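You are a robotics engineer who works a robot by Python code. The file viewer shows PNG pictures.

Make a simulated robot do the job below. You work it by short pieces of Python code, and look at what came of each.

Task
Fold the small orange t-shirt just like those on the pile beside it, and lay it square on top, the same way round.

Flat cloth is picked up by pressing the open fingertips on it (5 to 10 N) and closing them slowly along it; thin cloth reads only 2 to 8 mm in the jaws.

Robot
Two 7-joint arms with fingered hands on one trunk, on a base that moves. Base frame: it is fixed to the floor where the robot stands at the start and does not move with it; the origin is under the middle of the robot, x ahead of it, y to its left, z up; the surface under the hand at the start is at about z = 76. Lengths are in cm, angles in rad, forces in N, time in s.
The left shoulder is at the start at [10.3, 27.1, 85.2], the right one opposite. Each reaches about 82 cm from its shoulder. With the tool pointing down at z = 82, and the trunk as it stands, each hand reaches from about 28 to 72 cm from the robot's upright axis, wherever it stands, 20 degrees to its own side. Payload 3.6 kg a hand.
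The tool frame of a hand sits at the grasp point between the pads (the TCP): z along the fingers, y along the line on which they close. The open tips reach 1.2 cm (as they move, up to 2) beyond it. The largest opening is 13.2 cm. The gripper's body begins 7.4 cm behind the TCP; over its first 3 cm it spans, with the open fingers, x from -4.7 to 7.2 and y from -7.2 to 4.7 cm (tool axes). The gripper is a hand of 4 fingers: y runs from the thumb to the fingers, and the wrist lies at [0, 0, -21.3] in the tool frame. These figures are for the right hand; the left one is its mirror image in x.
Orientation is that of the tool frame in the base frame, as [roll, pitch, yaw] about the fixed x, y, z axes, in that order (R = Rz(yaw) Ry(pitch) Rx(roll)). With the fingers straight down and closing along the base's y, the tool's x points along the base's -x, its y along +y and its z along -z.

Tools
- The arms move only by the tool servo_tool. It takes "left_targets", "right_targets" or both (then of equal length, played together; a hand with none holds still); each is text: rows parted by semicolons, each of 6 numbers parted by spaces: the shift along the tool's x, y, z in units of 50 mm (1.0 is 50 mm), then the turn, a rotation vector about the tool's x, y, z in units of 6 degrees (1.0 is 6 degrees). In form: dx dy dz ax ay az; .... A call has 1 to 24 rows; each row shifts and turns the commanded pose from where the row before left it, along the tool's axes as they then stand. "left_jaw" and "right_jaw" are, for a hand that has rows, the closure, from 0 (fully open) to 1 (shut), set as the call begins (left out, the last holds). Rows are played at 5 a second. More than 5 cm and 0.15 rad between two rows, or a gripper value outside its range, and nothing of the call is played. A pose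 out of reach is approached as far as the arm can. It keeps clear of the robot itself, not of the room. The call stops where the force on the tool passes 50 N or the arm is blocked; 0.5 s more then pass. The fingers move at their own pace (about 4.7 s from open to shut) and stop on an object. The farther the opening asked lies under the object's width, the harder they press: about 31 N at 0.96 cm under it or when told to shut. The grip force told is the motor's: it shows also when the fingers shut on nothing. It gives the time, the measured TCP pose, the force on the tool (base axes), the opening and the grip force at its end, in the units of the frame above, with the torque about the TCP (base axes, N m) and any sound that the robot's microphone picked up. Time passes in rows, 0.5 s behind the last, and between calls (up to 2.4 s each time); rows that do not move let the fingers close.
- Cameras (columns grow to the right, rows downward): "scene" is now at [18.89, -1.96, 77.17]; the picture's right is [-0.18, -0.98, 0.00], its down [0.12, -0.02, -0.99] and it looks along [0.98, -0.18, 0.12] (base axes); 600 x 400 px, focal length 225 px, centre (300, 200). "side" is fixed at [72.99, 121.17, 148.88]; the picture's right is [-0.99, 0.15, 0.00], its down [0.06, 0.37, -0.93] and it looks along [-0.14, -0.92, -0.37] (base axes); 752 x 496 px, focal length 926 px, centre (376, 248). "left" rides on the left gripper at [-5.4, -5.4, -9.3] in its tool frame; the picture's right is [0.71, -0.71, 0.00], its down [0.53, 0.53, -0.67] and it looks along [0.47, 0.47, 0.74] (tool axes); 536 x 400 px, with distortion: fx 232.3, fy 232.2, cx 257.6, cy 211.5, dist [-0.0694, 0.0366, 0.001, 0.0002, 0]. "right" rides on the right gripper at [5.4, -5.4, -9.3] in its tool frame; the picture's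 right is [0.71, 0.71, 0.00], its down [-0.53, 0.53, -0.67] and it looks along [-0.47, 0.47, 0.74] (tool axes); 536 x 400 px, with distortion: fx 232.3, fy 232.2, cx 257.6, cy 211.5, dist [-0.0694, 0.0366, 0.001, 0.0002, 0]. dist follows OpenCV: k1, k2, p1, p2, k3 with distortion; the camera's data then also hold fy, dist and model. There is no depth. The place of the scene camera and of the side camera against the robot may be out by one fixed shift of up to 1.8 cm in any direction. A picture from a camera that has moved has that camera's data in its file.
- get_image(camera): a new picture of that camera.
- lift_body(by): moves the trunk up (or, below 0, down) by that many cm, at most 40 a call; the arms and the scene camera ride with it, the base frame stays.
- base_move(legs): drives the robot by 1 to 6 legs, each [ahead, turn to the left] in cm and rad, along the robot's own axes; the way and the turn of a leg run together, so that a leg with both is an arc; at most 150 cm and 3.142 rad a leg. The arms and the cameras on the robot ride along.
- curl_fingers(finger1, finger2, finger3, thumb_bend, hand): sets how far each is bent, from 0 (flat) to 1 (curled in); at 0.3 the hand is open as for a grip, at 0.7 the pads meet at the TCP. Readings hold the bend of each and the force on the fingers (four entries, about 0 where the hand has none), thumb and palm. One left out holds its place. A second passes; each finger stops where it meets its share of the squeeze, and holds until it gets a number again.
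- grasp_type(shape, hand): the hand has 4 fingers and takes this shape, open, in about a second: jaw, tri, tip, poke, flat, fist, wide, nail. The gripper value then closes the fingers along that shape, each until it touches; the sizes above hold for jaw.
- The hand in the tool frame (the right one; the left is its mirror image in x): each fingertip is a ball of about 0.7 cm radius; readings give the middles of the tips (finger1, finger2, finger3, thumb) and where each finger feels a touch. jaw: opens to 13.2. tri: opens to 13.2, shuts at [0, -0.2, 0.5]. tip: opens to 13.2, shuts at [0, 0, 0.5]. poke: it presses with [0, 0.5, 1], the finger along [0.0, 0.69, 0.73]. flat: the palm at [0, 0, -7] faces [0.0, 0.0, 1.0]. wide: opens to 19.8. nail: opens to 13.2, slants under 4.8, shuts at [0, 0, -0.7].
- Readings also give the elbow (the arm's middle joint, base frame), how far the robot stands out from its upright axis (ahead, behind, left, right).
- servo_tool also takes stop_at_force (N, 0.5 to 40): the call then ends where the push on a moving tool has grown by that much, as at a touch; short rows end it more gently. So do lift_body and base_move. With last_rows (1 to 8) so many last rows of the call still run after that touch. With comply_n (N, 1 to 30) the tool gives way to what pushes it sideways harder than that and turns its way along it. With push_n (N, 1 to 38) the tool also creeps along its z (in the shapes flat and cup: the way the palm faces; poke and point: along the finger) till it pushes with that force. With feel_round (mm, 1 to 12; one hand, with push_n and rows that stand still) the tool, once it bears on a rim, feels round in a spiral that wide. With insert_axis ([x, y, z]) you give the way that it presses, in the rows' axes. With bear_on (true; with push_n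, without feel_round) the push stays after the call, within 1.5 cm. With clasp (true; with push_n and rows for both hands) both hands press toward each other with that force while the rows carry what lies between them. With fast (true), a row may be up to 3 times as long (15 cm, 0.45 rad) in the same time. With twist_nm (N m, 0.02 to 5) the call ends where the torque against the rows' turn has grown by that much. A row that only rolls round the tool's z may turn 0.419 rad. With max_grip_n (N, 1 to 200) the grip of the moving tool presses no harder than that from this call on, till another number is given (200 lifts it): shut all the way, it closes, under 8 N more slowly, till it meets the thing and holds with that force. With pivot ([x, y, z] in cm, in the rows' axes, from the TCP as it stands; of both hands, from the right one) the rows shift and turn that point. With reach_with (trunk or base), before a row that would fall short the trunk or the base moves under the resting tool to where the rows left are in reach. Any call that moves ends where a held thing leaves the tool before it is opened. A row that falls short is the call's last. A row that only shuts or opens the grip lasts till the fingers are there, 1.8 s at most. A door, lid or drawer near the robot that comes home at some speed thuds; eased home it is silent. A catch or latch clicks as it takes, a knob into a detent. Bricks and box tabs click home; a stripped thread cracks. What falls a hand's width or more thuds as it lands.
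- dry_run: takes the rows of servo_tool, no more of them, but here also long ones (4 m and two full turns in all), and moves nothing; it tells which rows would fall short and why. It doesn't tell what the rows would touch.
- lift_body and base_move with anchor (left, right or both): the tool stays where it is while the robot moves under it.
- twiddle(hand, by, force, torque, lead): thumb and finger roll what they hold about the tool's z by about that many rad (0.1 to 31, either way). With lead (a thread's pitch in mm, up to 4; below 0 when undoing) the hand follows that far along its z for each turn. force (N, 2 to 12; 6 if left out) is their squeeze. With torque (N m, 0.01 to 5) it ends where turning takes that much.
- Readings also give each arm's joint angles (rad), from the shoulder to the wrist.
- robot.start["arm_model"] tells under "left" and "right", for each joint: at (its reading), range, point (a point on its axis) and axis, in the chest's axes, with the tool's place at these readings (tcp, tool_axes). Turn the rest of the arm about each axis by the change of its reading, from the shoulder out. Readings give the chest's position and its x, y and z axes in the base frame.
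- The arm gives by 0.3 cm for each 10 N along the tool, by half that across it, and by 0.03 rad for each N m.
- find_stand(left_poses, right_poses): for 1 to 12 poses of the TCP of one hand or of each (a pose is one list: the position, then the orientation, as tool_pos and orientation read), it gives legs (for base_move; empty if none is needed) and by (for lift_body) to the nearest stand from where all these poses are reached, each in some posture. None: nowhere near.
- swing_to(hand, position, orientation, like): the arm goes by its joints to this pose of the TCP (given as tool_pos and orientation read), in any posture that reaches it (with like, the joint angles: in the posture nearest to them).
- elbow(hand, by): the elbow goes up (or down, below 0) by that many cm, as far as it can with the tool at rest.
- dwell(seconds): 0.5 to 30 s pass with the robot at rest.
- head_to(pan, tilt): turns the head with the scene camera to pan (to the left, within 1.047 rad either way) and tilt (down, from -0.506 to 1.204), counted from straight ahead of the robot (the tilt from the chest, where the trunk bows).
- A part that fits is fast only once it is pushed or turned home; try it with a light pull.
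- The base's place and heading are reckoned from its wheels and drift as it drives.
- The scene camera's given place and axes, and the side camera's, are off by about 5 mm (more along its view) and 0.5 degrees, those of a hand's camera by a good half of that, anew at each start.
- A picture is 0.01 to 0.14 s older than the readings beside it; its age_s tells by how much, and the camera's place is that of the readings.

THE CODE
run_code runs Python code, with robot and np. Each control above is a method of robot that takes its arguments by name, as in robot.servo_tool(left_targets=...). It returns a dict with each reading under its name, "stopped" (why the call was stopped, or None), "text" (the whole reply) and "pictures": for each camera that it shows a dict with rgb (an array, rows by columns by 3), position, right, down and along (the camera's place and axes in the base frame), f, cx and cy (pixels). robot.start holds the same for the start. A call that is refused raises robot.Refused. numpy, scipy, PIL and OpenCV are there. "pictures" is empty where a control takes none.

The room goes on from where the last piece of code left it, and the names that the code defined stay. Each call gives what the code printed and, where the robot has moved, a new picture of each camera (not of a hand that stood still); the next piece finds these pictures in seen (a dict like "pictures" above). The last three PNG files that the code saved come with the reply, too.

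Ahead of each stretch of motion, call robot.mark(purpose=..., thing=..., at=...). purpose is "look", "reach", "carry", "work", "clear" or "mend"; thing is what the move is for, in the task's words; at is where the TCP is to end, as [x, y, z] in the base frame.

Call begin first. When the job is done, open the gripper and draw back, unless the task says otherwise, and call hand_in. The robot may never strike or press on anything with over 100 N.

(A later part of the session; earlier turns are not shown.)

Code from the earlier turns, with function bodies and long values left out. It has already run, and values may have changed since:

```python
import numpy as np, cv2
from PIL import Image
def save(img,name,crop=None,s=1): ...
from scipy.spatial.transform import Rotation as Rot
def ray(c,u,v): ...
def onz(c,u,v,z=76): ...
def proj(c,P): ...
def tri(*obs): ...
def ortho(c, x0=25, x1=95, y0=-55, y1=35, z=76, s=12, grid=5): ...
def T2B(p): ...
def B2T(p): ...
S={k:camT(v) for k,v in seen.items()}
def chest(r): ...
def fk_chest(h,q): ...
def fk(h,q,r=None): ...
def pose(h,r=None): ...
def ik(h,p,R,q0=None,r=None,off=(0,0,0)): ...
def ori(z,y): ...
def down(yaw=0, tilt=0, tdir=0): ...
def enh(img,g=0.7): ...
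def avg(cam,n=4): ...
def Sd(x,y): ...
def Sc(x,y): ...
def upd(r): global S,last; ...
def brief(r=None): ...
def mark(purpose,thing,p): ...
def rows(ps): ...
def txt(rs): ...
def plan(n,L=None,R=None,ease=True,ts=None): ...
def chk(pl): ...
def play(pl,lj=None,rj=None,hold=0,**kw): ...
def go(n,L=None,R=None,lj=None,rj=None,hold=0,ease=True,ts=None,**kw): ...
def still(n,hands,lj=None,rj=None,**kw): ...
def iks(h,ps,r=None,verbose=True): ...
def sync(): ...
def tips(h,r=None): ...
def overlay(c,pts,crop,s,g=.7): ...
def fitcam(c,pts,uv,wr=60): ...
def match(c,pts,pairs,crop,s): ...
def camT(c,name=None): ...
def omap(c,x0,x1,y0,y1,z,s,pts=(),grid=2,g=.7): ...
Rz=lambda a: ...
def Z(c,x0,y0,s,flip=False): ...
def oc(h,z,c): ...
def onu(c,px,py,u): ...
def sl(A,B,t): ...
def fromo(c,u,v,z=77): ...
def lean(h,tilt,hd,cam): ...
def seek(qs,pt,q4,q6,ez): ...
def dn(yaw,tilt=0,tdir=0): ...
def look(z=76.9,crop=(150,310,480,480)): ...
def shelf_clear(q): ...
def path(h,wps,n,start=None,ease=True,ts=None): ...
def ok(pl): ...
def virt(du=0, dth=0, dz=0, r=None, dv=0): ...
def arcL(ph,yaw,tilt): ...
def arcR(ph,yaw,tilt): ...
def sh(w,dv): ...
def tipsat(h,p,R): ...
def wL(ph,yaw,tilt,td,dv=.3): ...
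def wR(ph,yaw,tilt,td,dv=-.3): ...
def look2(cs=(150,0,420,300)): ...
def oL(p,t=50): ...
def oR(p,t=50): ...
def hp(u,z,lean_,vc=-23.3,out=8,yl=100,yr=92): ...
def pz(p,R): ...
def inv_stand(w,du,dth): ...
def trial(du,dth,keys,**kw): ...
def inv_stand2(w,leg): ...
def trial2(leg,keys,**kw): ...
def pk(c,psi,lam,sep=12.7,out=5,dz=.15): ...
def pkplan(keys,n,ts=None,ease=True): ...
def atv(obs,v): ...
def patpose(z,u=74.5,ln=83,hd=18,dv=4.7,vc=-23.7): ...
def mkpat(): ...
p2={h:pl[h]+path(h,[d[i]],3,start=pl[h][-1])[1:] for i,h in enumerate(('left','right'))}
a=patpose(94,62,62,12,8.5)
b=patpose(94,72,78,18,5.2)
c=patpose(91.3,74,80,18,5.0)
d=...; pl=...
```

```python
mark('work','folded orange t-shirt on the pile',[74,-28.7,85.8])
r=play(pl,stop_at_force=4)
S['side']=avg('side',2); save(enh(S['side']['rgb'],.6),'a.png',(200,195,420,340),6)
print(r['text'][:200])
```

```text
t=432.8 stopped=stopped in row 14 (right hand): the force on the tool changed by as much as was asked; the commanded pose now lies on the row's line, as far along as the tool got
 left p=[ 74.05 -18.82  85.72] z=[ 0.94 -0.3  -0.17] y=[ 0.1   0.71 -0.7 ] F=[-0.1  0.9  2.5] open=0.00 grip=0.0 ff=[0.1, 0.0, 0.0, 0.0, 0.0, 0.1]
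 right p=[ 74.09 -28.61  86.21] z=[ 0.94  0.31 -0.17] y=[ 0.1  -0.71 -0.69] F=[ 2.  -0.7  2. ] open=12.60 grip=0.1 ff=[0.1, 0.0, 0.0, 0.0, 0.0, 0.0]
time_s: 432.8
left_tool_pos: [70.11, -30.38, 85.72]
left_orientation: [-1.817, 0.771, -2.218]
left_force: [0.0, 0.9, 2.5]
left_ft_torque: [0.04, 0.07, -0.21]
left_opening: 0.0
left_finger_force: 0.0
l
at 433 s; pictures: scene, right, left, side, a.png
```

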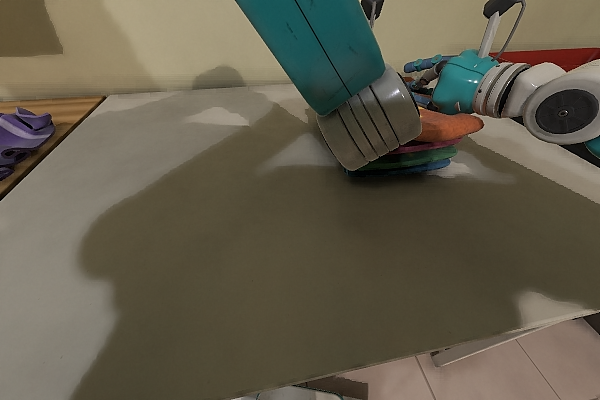

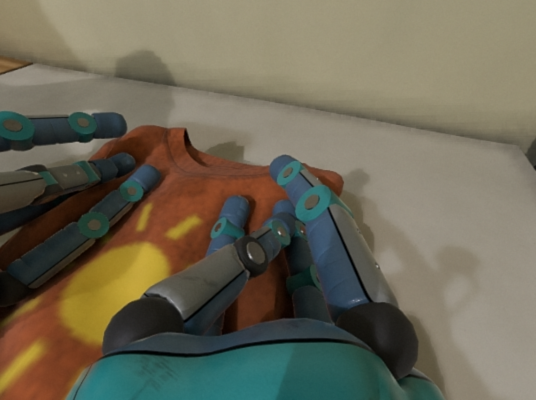

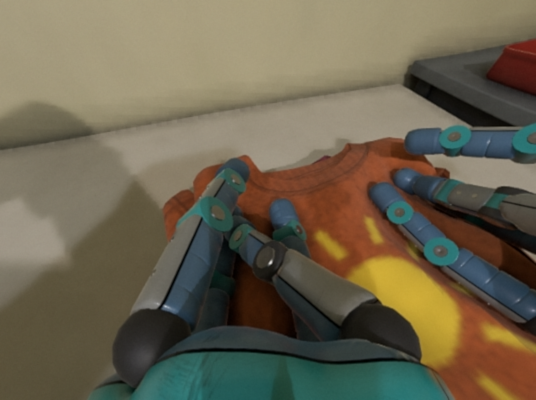

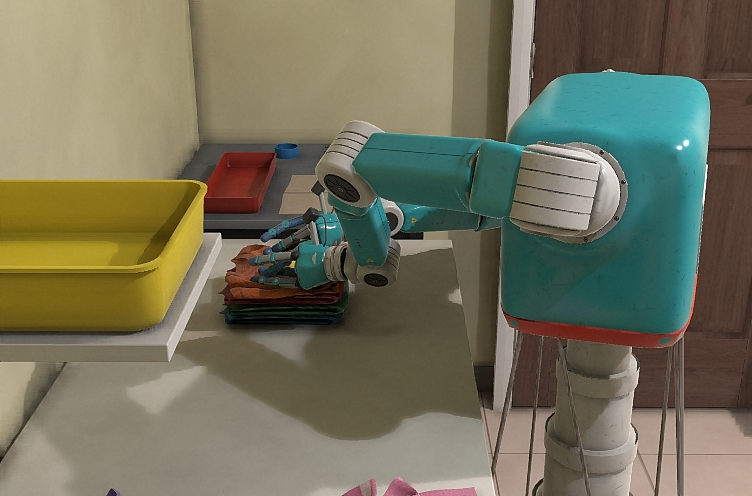

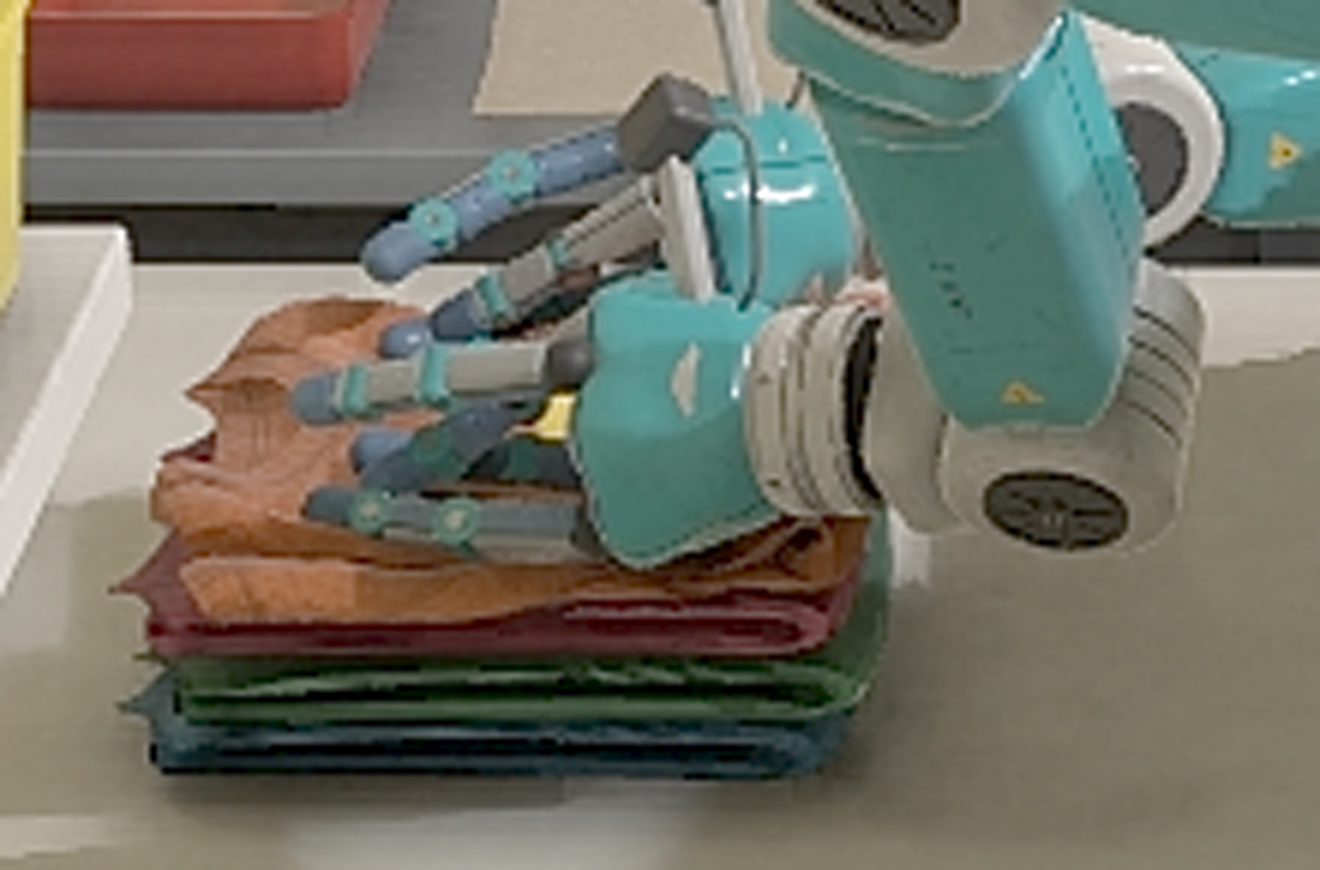

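```python
a=patpose(92,74,80,18,5.1)
pl=plan(15,L=[a[0],([66,-6,99],lean('left',62,-22,-22))],R=[a[1],([65,-38,99],lean('right',62,14,14))],ts=[0,.38,1])
if ok(pl):
    mark('clear','folded orange t-shirt on the pile',[65,-38,99])
    play(pl)
    S['right']=avg('right',2);S['left']=avg('left',2);S['scene']=avg('scene',4);S['side']=avg('side',4)
    save(enh(S['side']['rgb'],.6),'a.png',(200,215,380,340),7)
    save(np.hstack([enh(S['left']['rgb'],.6),enh(S['right']['rgb'],.6)]),'b.png',None,1.4)
    save(enh(S['scene']['rgb'],.5),'c.png',(290,50,500,190),6)
```

```text
t=436.8 stopped=None
 left p=[65.92 -5.91 98.93] z=[ 0.82 -0.33 -0.47] y=[-0.04  0.78 -0.63] F=[ 0.   0.5 -0.2] open=0.00 grip=0.1 ff=[0.0, 0.1, 0.0, 0.0, 0.0, 0.0]
 right p=[ 64.92 -38.09  98.95] z=[ 0.86  0.21 -0.47] y=[-0.15 -0.77 -0.62] F=[ 1.2 -0.2 -0.7] open=12.60 grip=0.1 ff=[0.0, 0.0, 0.1, 0.1, 0.1, 0.1]
at 437 s; pictures: scene, right, left, side, a.png, b.png, c.png
```

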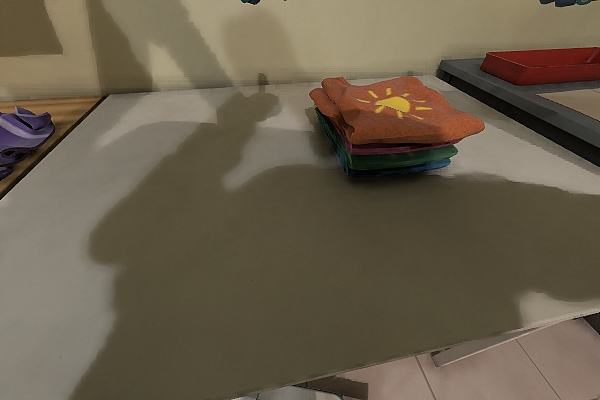

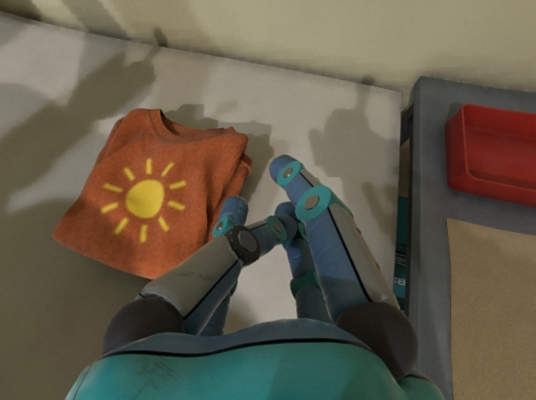

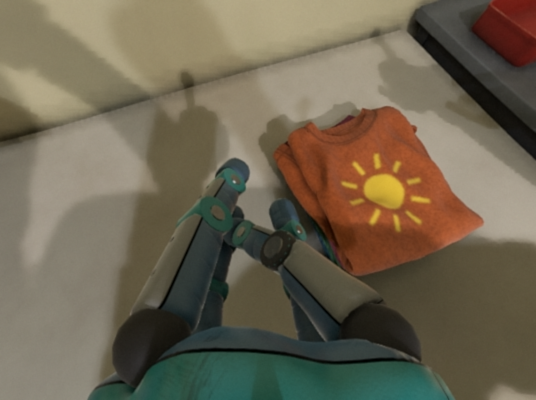

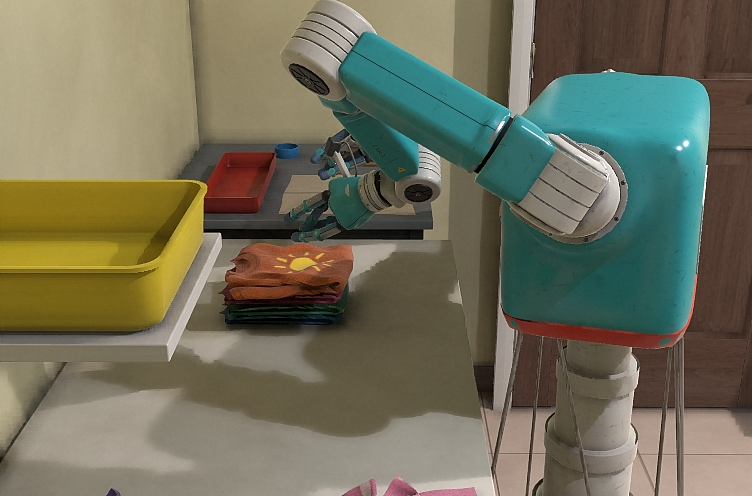

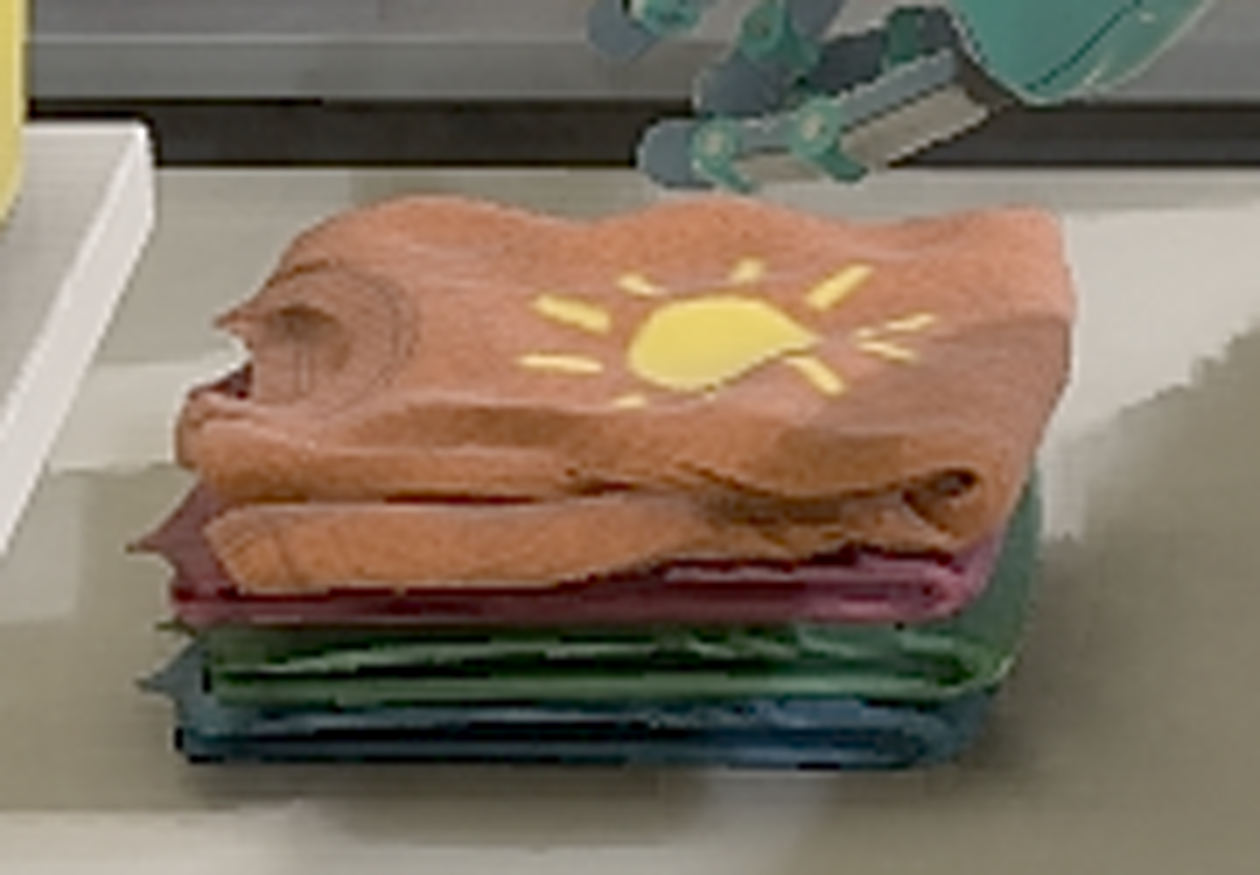

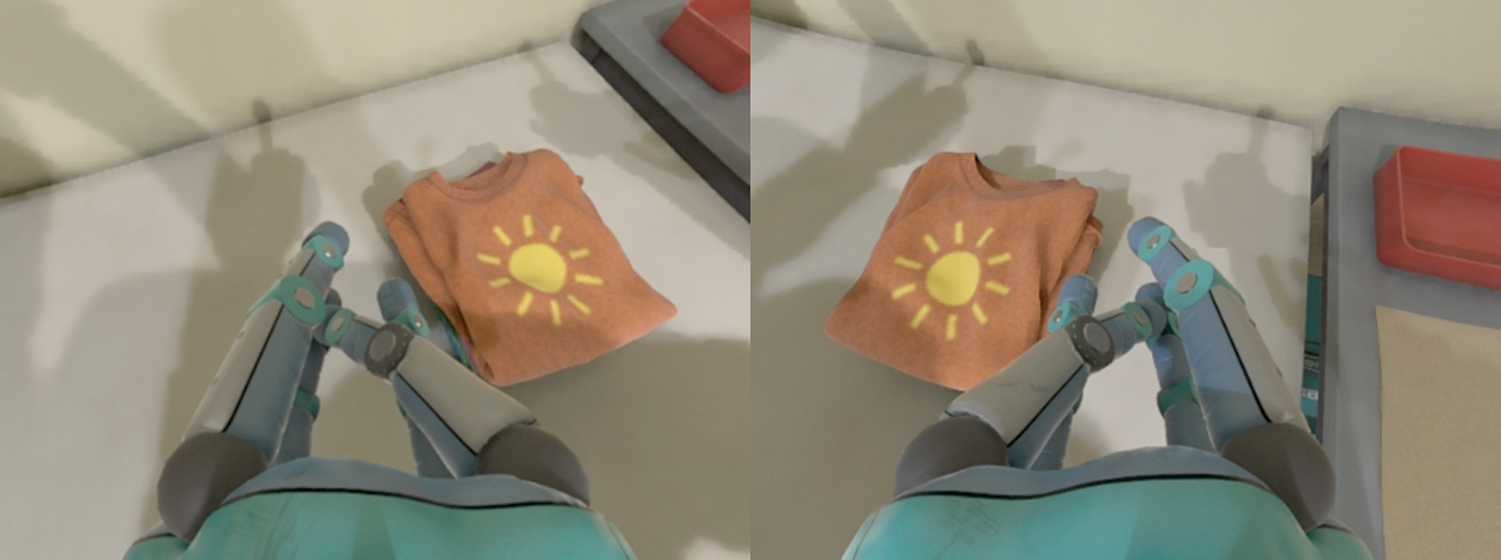

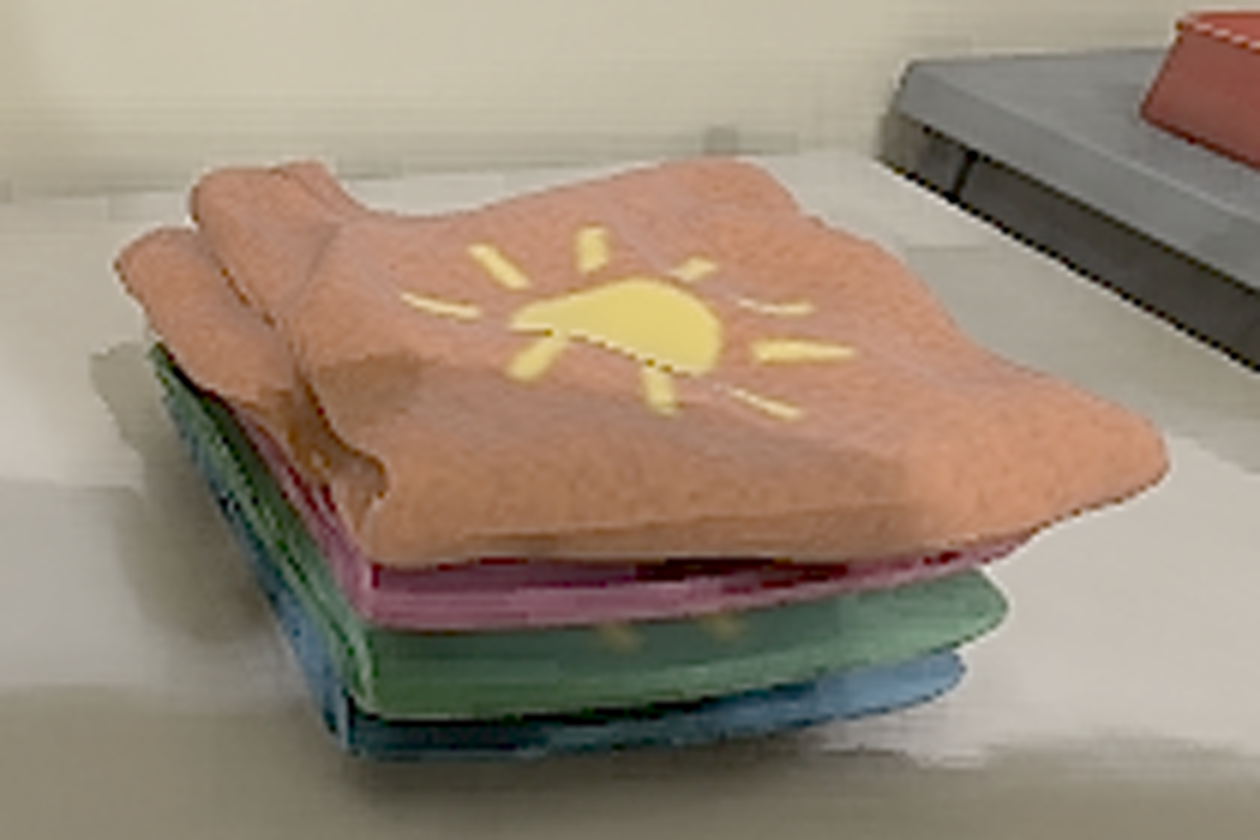

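```python
pile=[(61.2,-14.8),(80.1,-14.6),(82.2,-18.3),(82.2,-28.1),(79.9,-32.3),(61.6,-32.4)]
ims=[]
for c in ('left','right'):
    im=omap(S[c],55,88,-38,-9,84.5,22,grid=2,g=.7)
    cv2.polylines(im,[np.array([[(-9-v)*22,(88-u)*22] for u,v in pile],np.int32)],True,(255,255,255),2); ims.append(im)
Image.fromarray(np.hstack(ims)).save('a.png')
Ll=Z(S['left'],0,0,1.4);Rr=Z(S['right'],-536,0,1.4);A=Z(S['scene'],290,50,6);C=Z(S['side'],200,215,7)
print('sun',tri(Ll(537,268),Rr(953,278)))
print('foldL',tri(Ll(500,385),Rr(826,332),A(378,545)),'foldR',tri(Ll(677,313),A(1165,460)))
print('shL',tri(Ll(405,197),Rr(917,168),A(200,190)),'shR',tri(Ll(552,151),Rr(1095,190)))
print('tipL',tri(Ll(435,171),Rr(974,154)),'hemL',tri(Ll(385,217),A(117,265)),'hemR',tri(Ll(582,180),Rr(1103,230)))
for nm,c,vs in (('right ridge',(720,195),(-29,-31)),('right shoulder',(430,197),(-30,-32)),('right fold corner',(1020,205),(-31,-32.5)),('left ridge',(470,405),(-17,-18.5))):
    print(nm,[atv(C(*c),v).tolist() for v in vs])
```

```text
sun (array([ 67.47, -23.2 ,  84.49]), [0.38, 0.38])
foldL (array([ 60.15, -14.66,  84.29]), [0.62, 0.64, 0.31]) foldR (array([ 59.  , -31.64,  84.95]), [0.01, 0.01])
shL (array([ 77.73, -15.15,  85.29]), [0.16, 0.09, 0.16]) shR (array([ 78.87, -32.78,  84.4 ]), [0.71, 0.71])
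tipL (array([ 80.61, -19.67,  84.45]), [0.49, 0.49]) hemL (array([ 77.37, -12.85,  83.61]), [0.09, 0.09]) hemR (array([ 75.08, -34.46,  83.6 ]), [0.87, 0.87])
right ridge [[68.4, -29.0, 87.0], [68.6, -31.0, 86.2]]
right shoulder [[76.4, -30.0, 86.6], [76.6, -32.0, 85.8]]
right fold corner [[60.5, -31.0, 85.9], [60.5, -32.5, 85.3]]
left ridge [[73.8, -17.0, 86.0], [74.0, -18.5, 85.4]]
at 437 s; pictures: a.png
```

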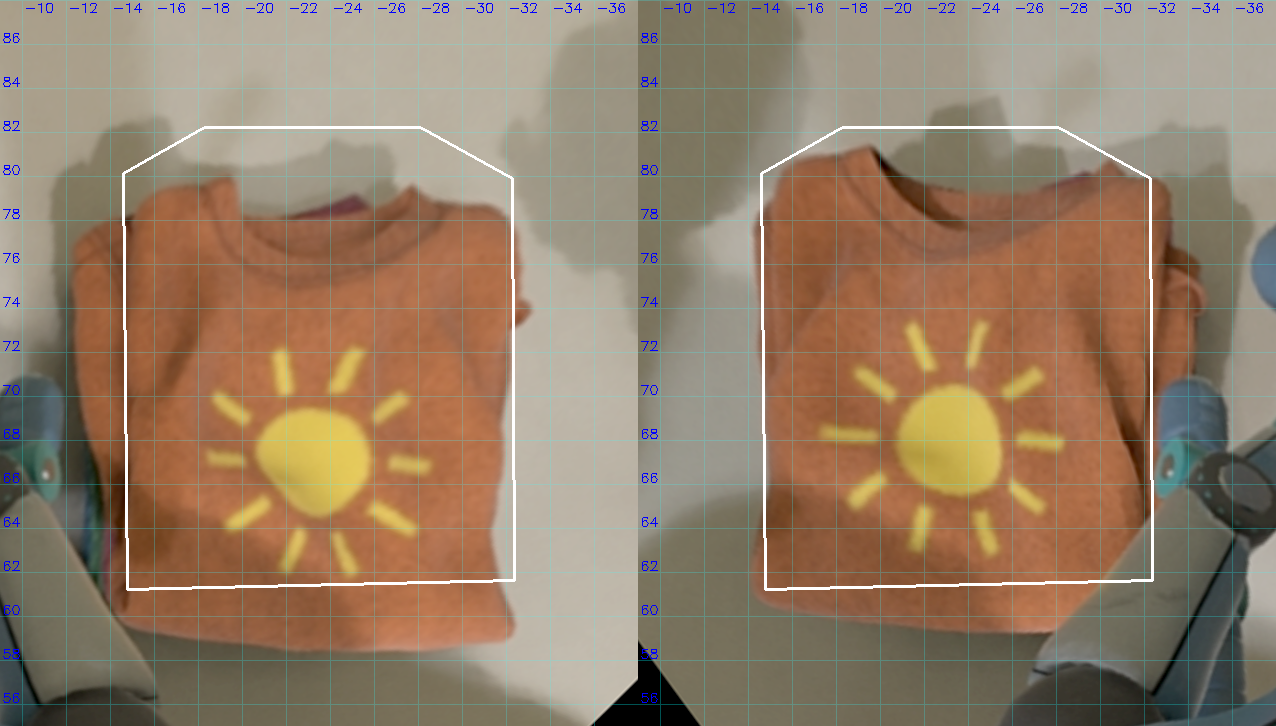

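```python
def side_or(h,out,fw):
    P=Rot.from_euler('y',-fw,degrees=True).as_matrix()
    return P@(dn(0,out,-90) if h=='left' else dn(180,out,90))
def pad(h,u,v,z,out=14,fw=0):
    R=side_or(h,out,fw); return (np.array([u,v,z])-R@[0,0,1.3],R)   # TCP for the middle between the two pushing tips
L1,L2,L3=pad('left',74.2,-9.8,89),pad('left',74.4,-11.0,83.3),pad('left',74.4,-14.9,83.3)
R1,R2,R3=pad('right',73.5,-37.3,89.3,12,9),pad('right',73.8,-36.4,83.6,12,9),pad('right',73.8,-32.4,83.6,12,9)
pl=plan(18,L=[L1,L2],R=[R1,R2],ts=[0,.72,1])
p2={'left':pl['left']+path('left',[L3],5,start=L2)[1:],'right':pl['right']+path('right',[R3],5,start=R2)[1:]}
chk(p2)
print(tipsat('left',*L3).round(1),tipsat('right',*R3).round(1))
for h in p2: iks(h,p2[h])
print([tipsat('left',*w)[:,1].min().round(1) for w in pl['left']][-8:],[tipsat('left',*w)[:,2].min().round(1) for w in pl['left']][-8:])
```

```text
left n 23 max step cm 1.23 rad 0.101
right n 23 max step cm 1.17 rad 0.096
every row is in reach
left fingertips at the last pose, as now bent (base frame): [[72.9, -26.8, 83.4], [71.5, -24.2, 82.9], [69.4, -26.2, 83.3], [71.5, -24.2, 84.6]]
right fingertips at the last pose, as now bent (base frame): [[69.5, -44.1, 84.0], [67.5, -46.1, 83.1], [66.0, -43.5, 83.3], [67.2, -46.0, 84.9]]
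[[ 76.3 -14.9  83.3]
 [ 74.4 -12.5  82.8]
 [ 72.6 -14.9  83.3]
 [ 74.5 -12.5  84.5]] [[ 75.6 -32.4  84. ]
 [ 73.8 -34.7  83.1]
 [ 72.  -32.5  83.3]
 [ 73.6 -34.7  84.8]]
left max err 0.00 q end [ 1.65  0.37 -1.78  1.03 -1.14  0.95 -0.38]
right max err 0.00 q end [ 1.22  0.45 -0.82  0.87 -1.88  1.44 -1.4 ]
[np.float64(-9.6), np.float64(-9.8), np.float64(-10.0), np.float64(-10.3), np.float64(-10.5), np.float64(-10.7), np.float64(-10.9), np.float64(-11.0)] [np.float64(89.7), np.float64(88.7), np.float64(87.7), np.float64(86.6), np.float64(85.5), np.float64(84.5), np.float64(83.5), np.float64(82.8)]
at 437 s; pictures: scene, side
```

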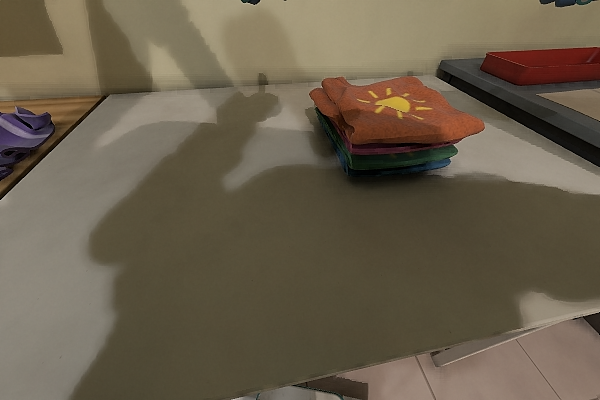

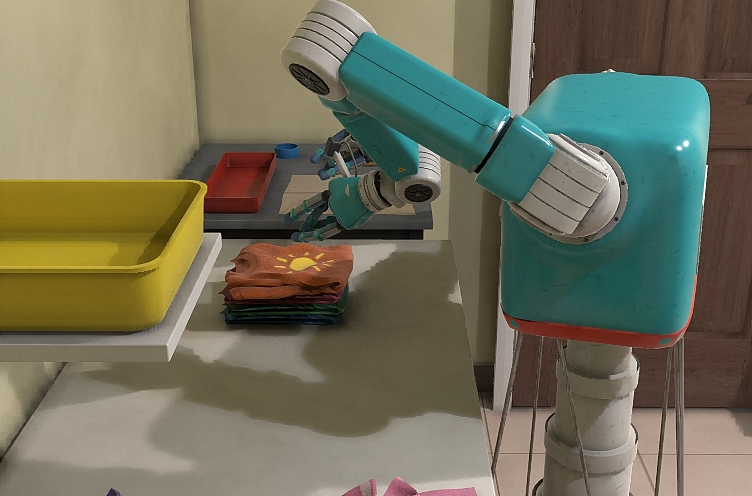

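```python
print(pose('left'), pose('right'))
print(L2, R2, L3, R3)
print(ok(pl))
```

```text
(array([65.92401745, -5.91262404, 98.93      ]), array([[-0.57319684, -0.04325132,  0.81827544],
       [-0.53462303,  0.7765214 , -0.33345575],
       [-0.62098599, -0.62860468, -0.46822277]])) (array([ 64.91823499, -38.09390589,  98.95      ]), array([[ 0.49359865, -0.15114281,  0.85645561],
       [-0.60567253, -0.76645136,  0.21380621],
       [ 0.6241163 , -0.6242661 , -0.46986241]]))
(array([ 74.4       , -10.68550154,  84.56138444]), array([[-1.00000000e+00,  1.81886219e-18,  1.48134438e-17],
       [-1.81886219e-18,  9.70295726e-01, -2.41921896e-01],
       [-1.48134438e-17, -2.41921896e-01, -9.70295726e-01]])) (array([ 73.6010792 , -36.6702852 ,  84.85593647]), array([[ 9.87688341e-01,  3.25245541e-02,  1.53015997e-01],
       [-1.21126606e-16, -9.78147601e-01,  2.07911691e-01],
       [ 1.56434465e-01, -2.05351953e-01, -9.66104981e-01]])) (array([ 74.4       , -14.58550154,  84.56138444]), array([[-1.00000000e+00,  1.81886219e-18,  1.48134438e-17],
       [-1.81886219e-18,  9.70295726e-01, -2.41921896e-01],
       [-1.48134438e-17, -2.41921896e-01, -9.70295726e-01]])) (array([ 73.6010792 , -32.6702852 ,  84.85593647]), array([[ 9.87688341e-01,  3.25245541e-02,  1.53015997e-01],
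       [-1.21126606e-16, -9.78147601e-01,  2.07911691e-01],
       [ 1.56434465e-01, -2.05351953e-01, -9.66104981e-01]]))
True
at 437 s; pictures: scene, side
```

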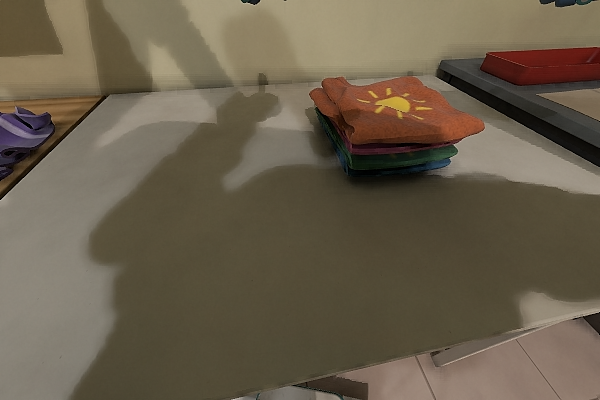

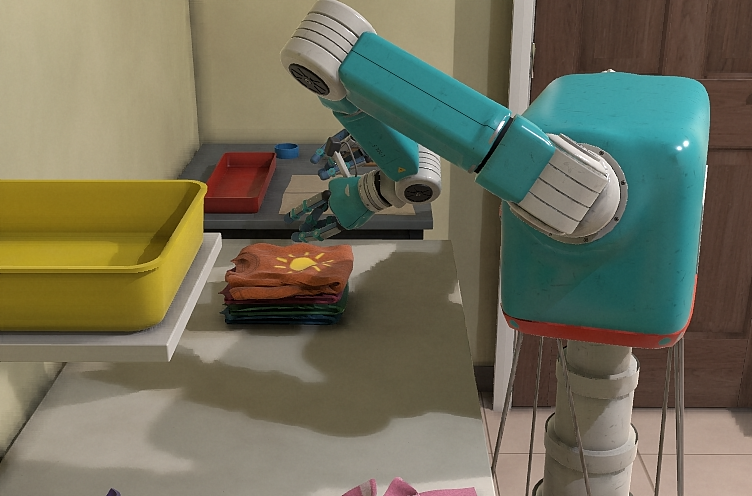

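```python
S['scene']=avg('scene',4); S['side']=avg('side',4)
save(enh(S['side']['rgb'],.6),'a.png',(200,215,380,340),7)
save(enh(S['scene']['rgb'],.6),'b.png',(290,50,500,190),6)
print(tips('left'), tips('right'))
print(pile)
```

```text
[[68.08906883 -5.33549847 99.46214528]
 [66.84504222 -4.42846972 96.83431411]
 [65.94221615 -7.3101219  97.26603831]
 [65.46017381 -4.11418471 97.9064449 ]] [[ 66.84352155 -38.95444423  99.55642017]
 [ 65.64319719 -39.58897294  96.84564634]
 [ 65.14093026 -36.79917681  97.17831057]
 [ 64.26964256 -39.72054285  97.83632138]]
[(61.2, -14.8), (80.1, -14.6), (82.2, -18.3), (82.2, -28.1), (79.9, -32.3), (61.6, -32.4)]
at 437 s; pictures: a.png, b.png
```

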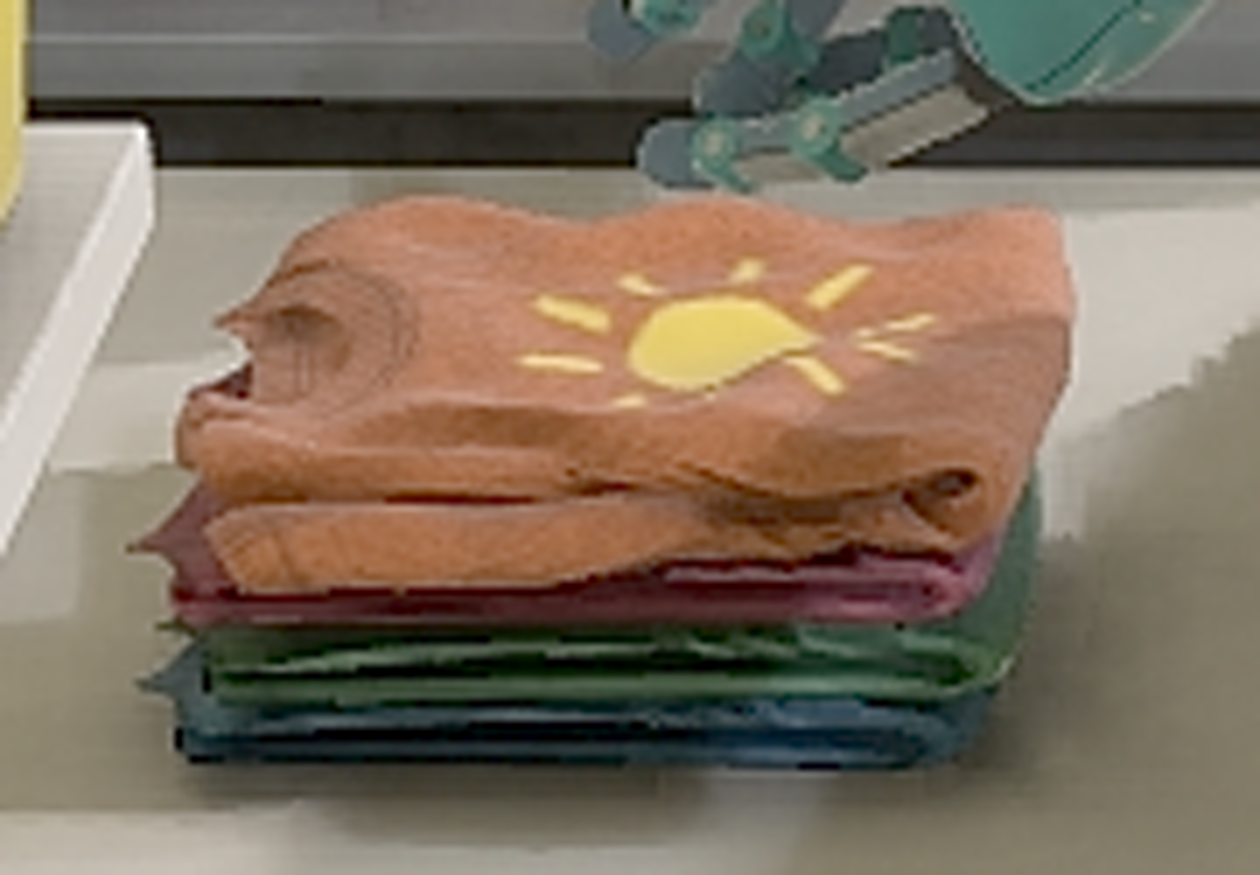

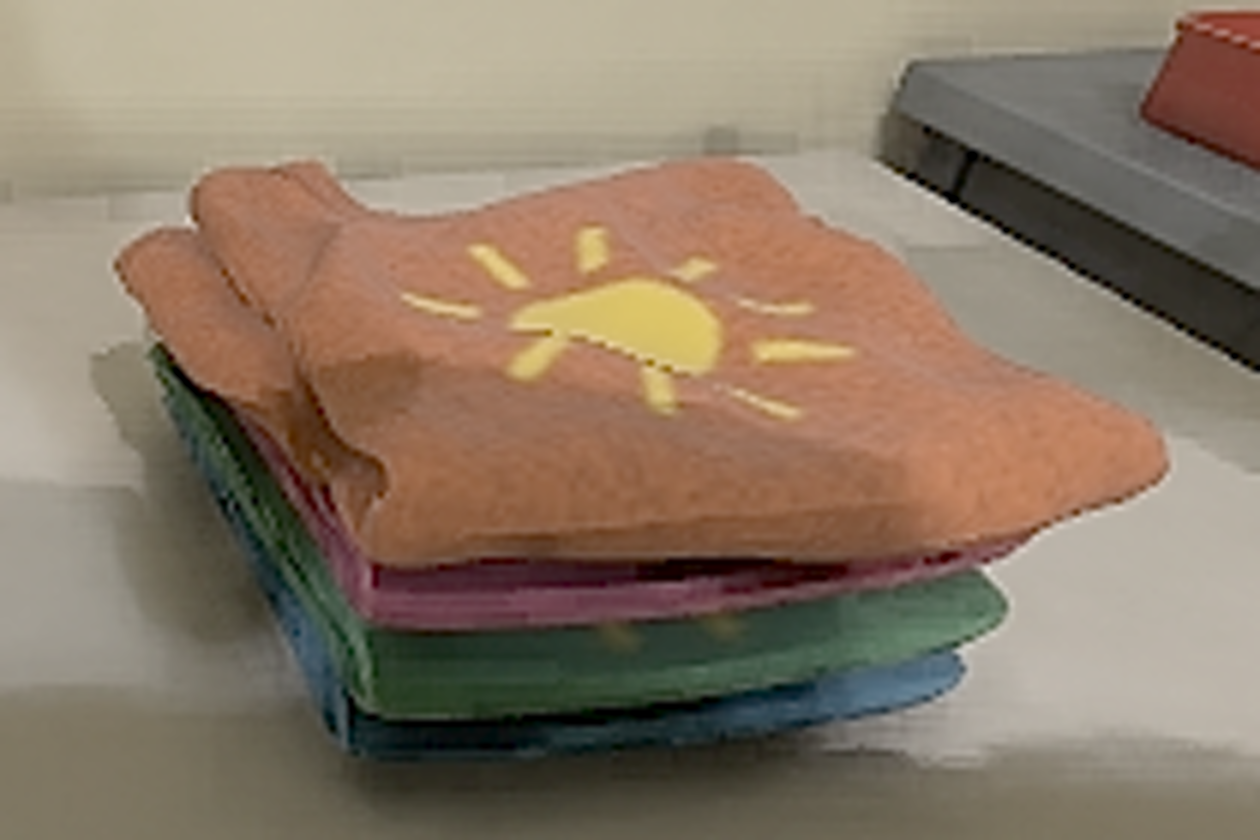

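```python
mark('reach','orange t-shirt (side edges on the pile)',L2[0])
r=play(pl)
print(tips('left').round(1)); print(tips('right').round(1))
S['scene']=avg('scene',3); S['side']=avg('side',3)
save(enh(S['side']['rgb'],.6),'a.png',(200,215,380,340),7)
save(enh(S['scene']['rgb'],.6),'b.png',(270,30,500,190),5)
```

```text
t=441.0 stopped=None
 left p=[ 74.46 -10.63  84.56] z=[-0.   -0.24 -0.97] y=[ 0.    0.97 -0.24] F=[-0.2  0.4 -0.2] open=0.00 grip=0.1 ff=[0.0, 0.0, 0.0, 0.0, 0.0, 0.0]
 right p=[ 73.72 -36.68  84.8 ] z=[ 0.15  0.21 -0.97] y=[ 0.03 -0.98 -0.21] F=[ 0.8 -0.1  0. ] open=12.60 grip=0.2 ff=[0.0, 0.0, 0.0, 0.0, 0.1, 0.0]
[[ 76.3 -10.9  83.3]
 [ 74.4  -8.7  82.9]
 [ 72.7 -11.   83.3]
 [ 74.5  -8.5  84.6]]
[[ 75.7 -36.4  84. ]
 [ 73.9 -38.7  83.1]
 [ 72.2 -36.5  83.2]
 [ 73.7 -38.8  84.7]]
at 441 s; pictures: scene, right, left, side, a.png, b.png
```

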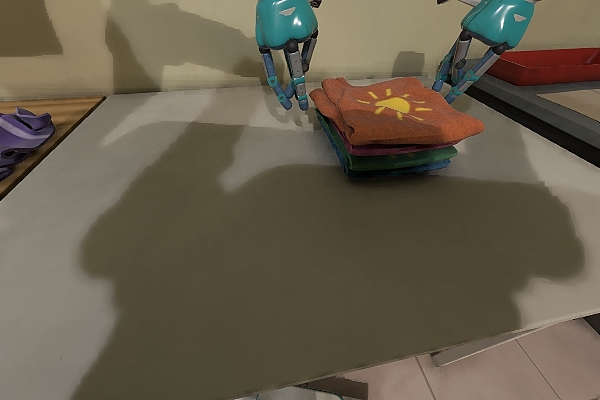

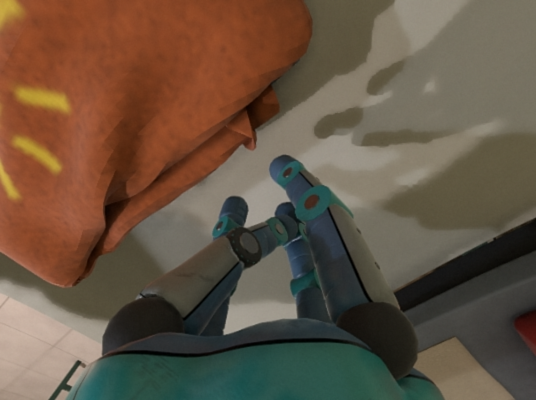

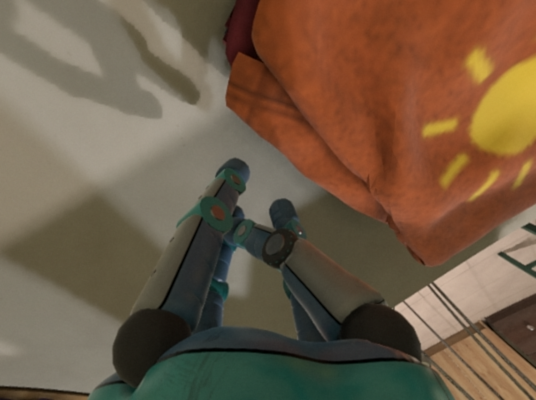

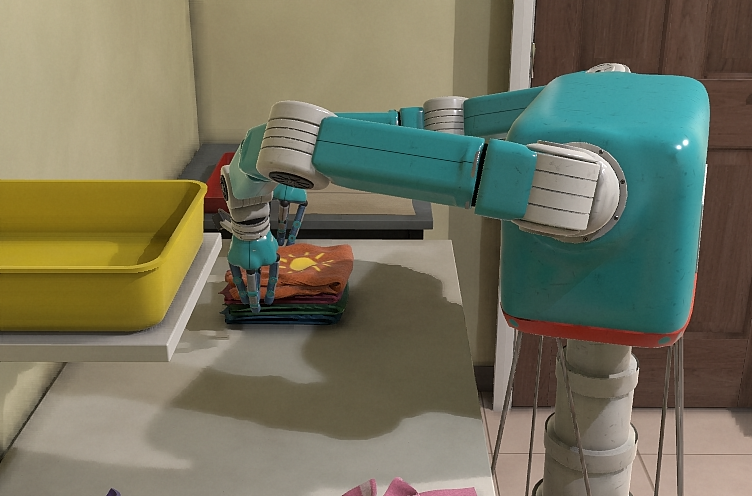

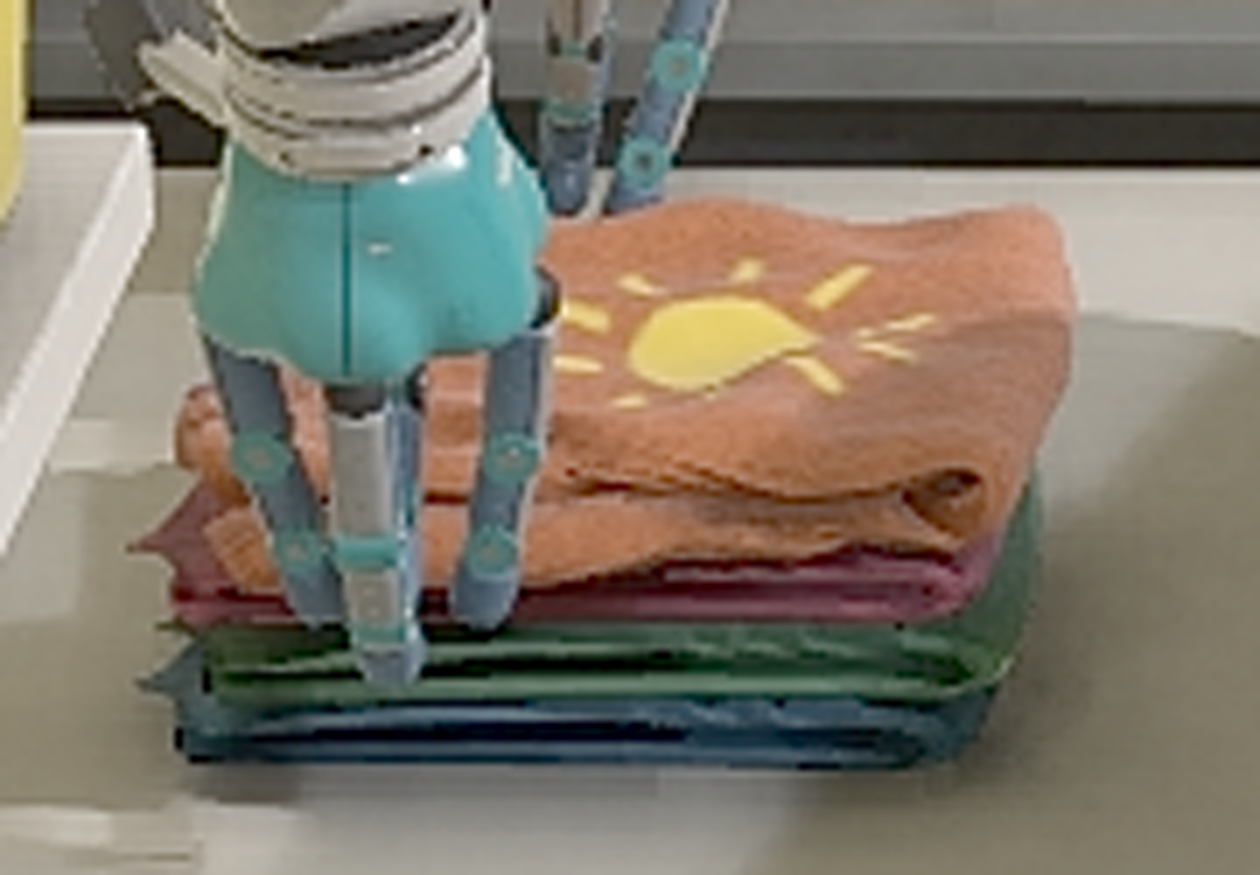

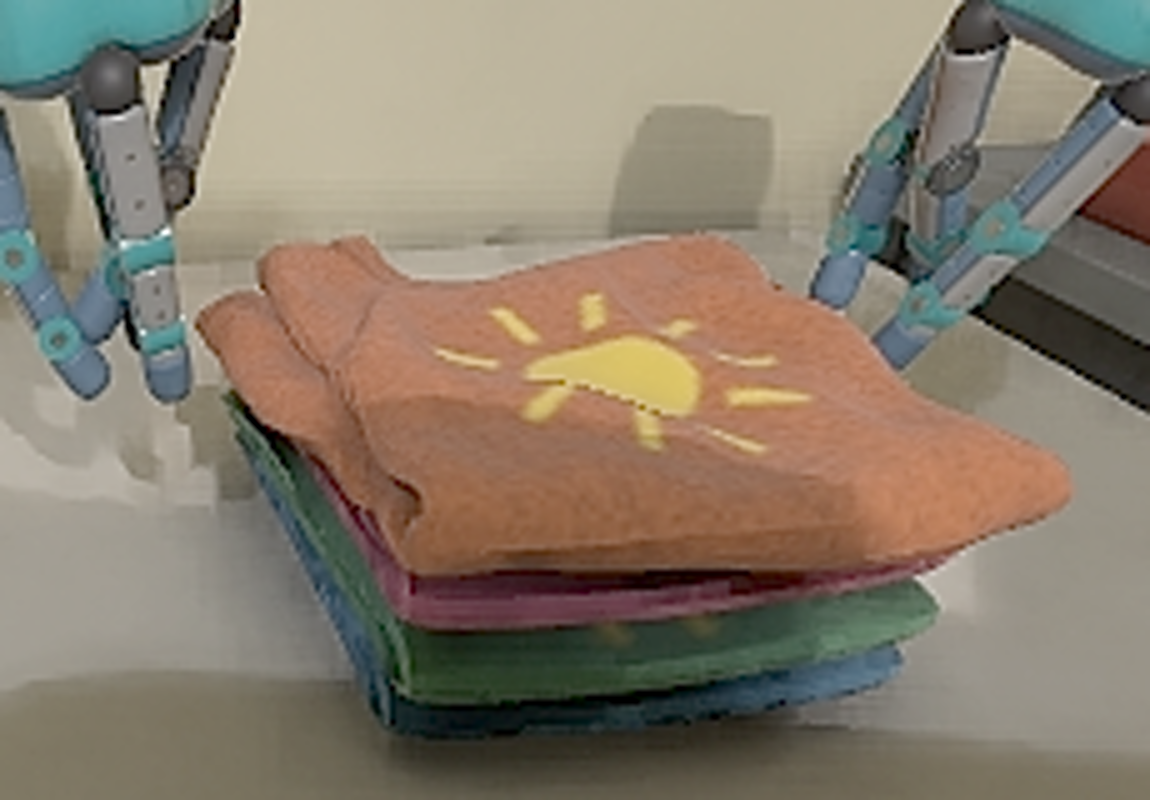

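```python
mark('work','orange t-shirt (square its sides with the pile)',L3[0])
pl=plan(8,L=[L3],R=[R3]); print(ok(pl))
r=play(pl,stop_at_force=3)
print(tips('left').round(1)); print(tips('right').round(1))
S['scene']=avg('scene',3); S['side']=avg('side',3)
save(enh(S['side']['rgb'],.6),'a.png',(200,215,380,340),7)
save(enh(S['scene']['rgb'],.6),'b.png',(270,30,500,190),5)
```

```text
True
t=443.2 stopped=None
 left p=[ 74.46 -14.63  84.63] z=[ 0.   -0.24 -0.97] y=[-0.    0.97 -0.24] F=[-0.4  1.  -0.1] open=0.00 grip=0.0 ff=[0.0, 0.1, 0.0, 0.0, 0.0, 0.0]
 right p=[ 73.59 -32.65  84.86] z=[ 0.15  0.21 -0.97] y=[ 0.03 -0.98 -0.2 ] F=[ 1.  -1.1  0.4] open=0.00 grip=0.1 ff=[0.0, 0.0, 0.1, 0.1, 0.1, 0.1]
[[ 76.3 -14.9  83.3]
 [ 74.4 -12.5  82.6]
 [ 72.7 -15.   83.4]
 [ 74.5 -12.6  84.5]]
[[ 75.6 -32.3  83.8]
 [ 73.9 -35.   83. ]
 [ 72.3 -32.4  83.5]
 [ 73.6 -34.7  84.9]]
at 443 s; pictures: scene, right, left, side, a.png, b.png
```

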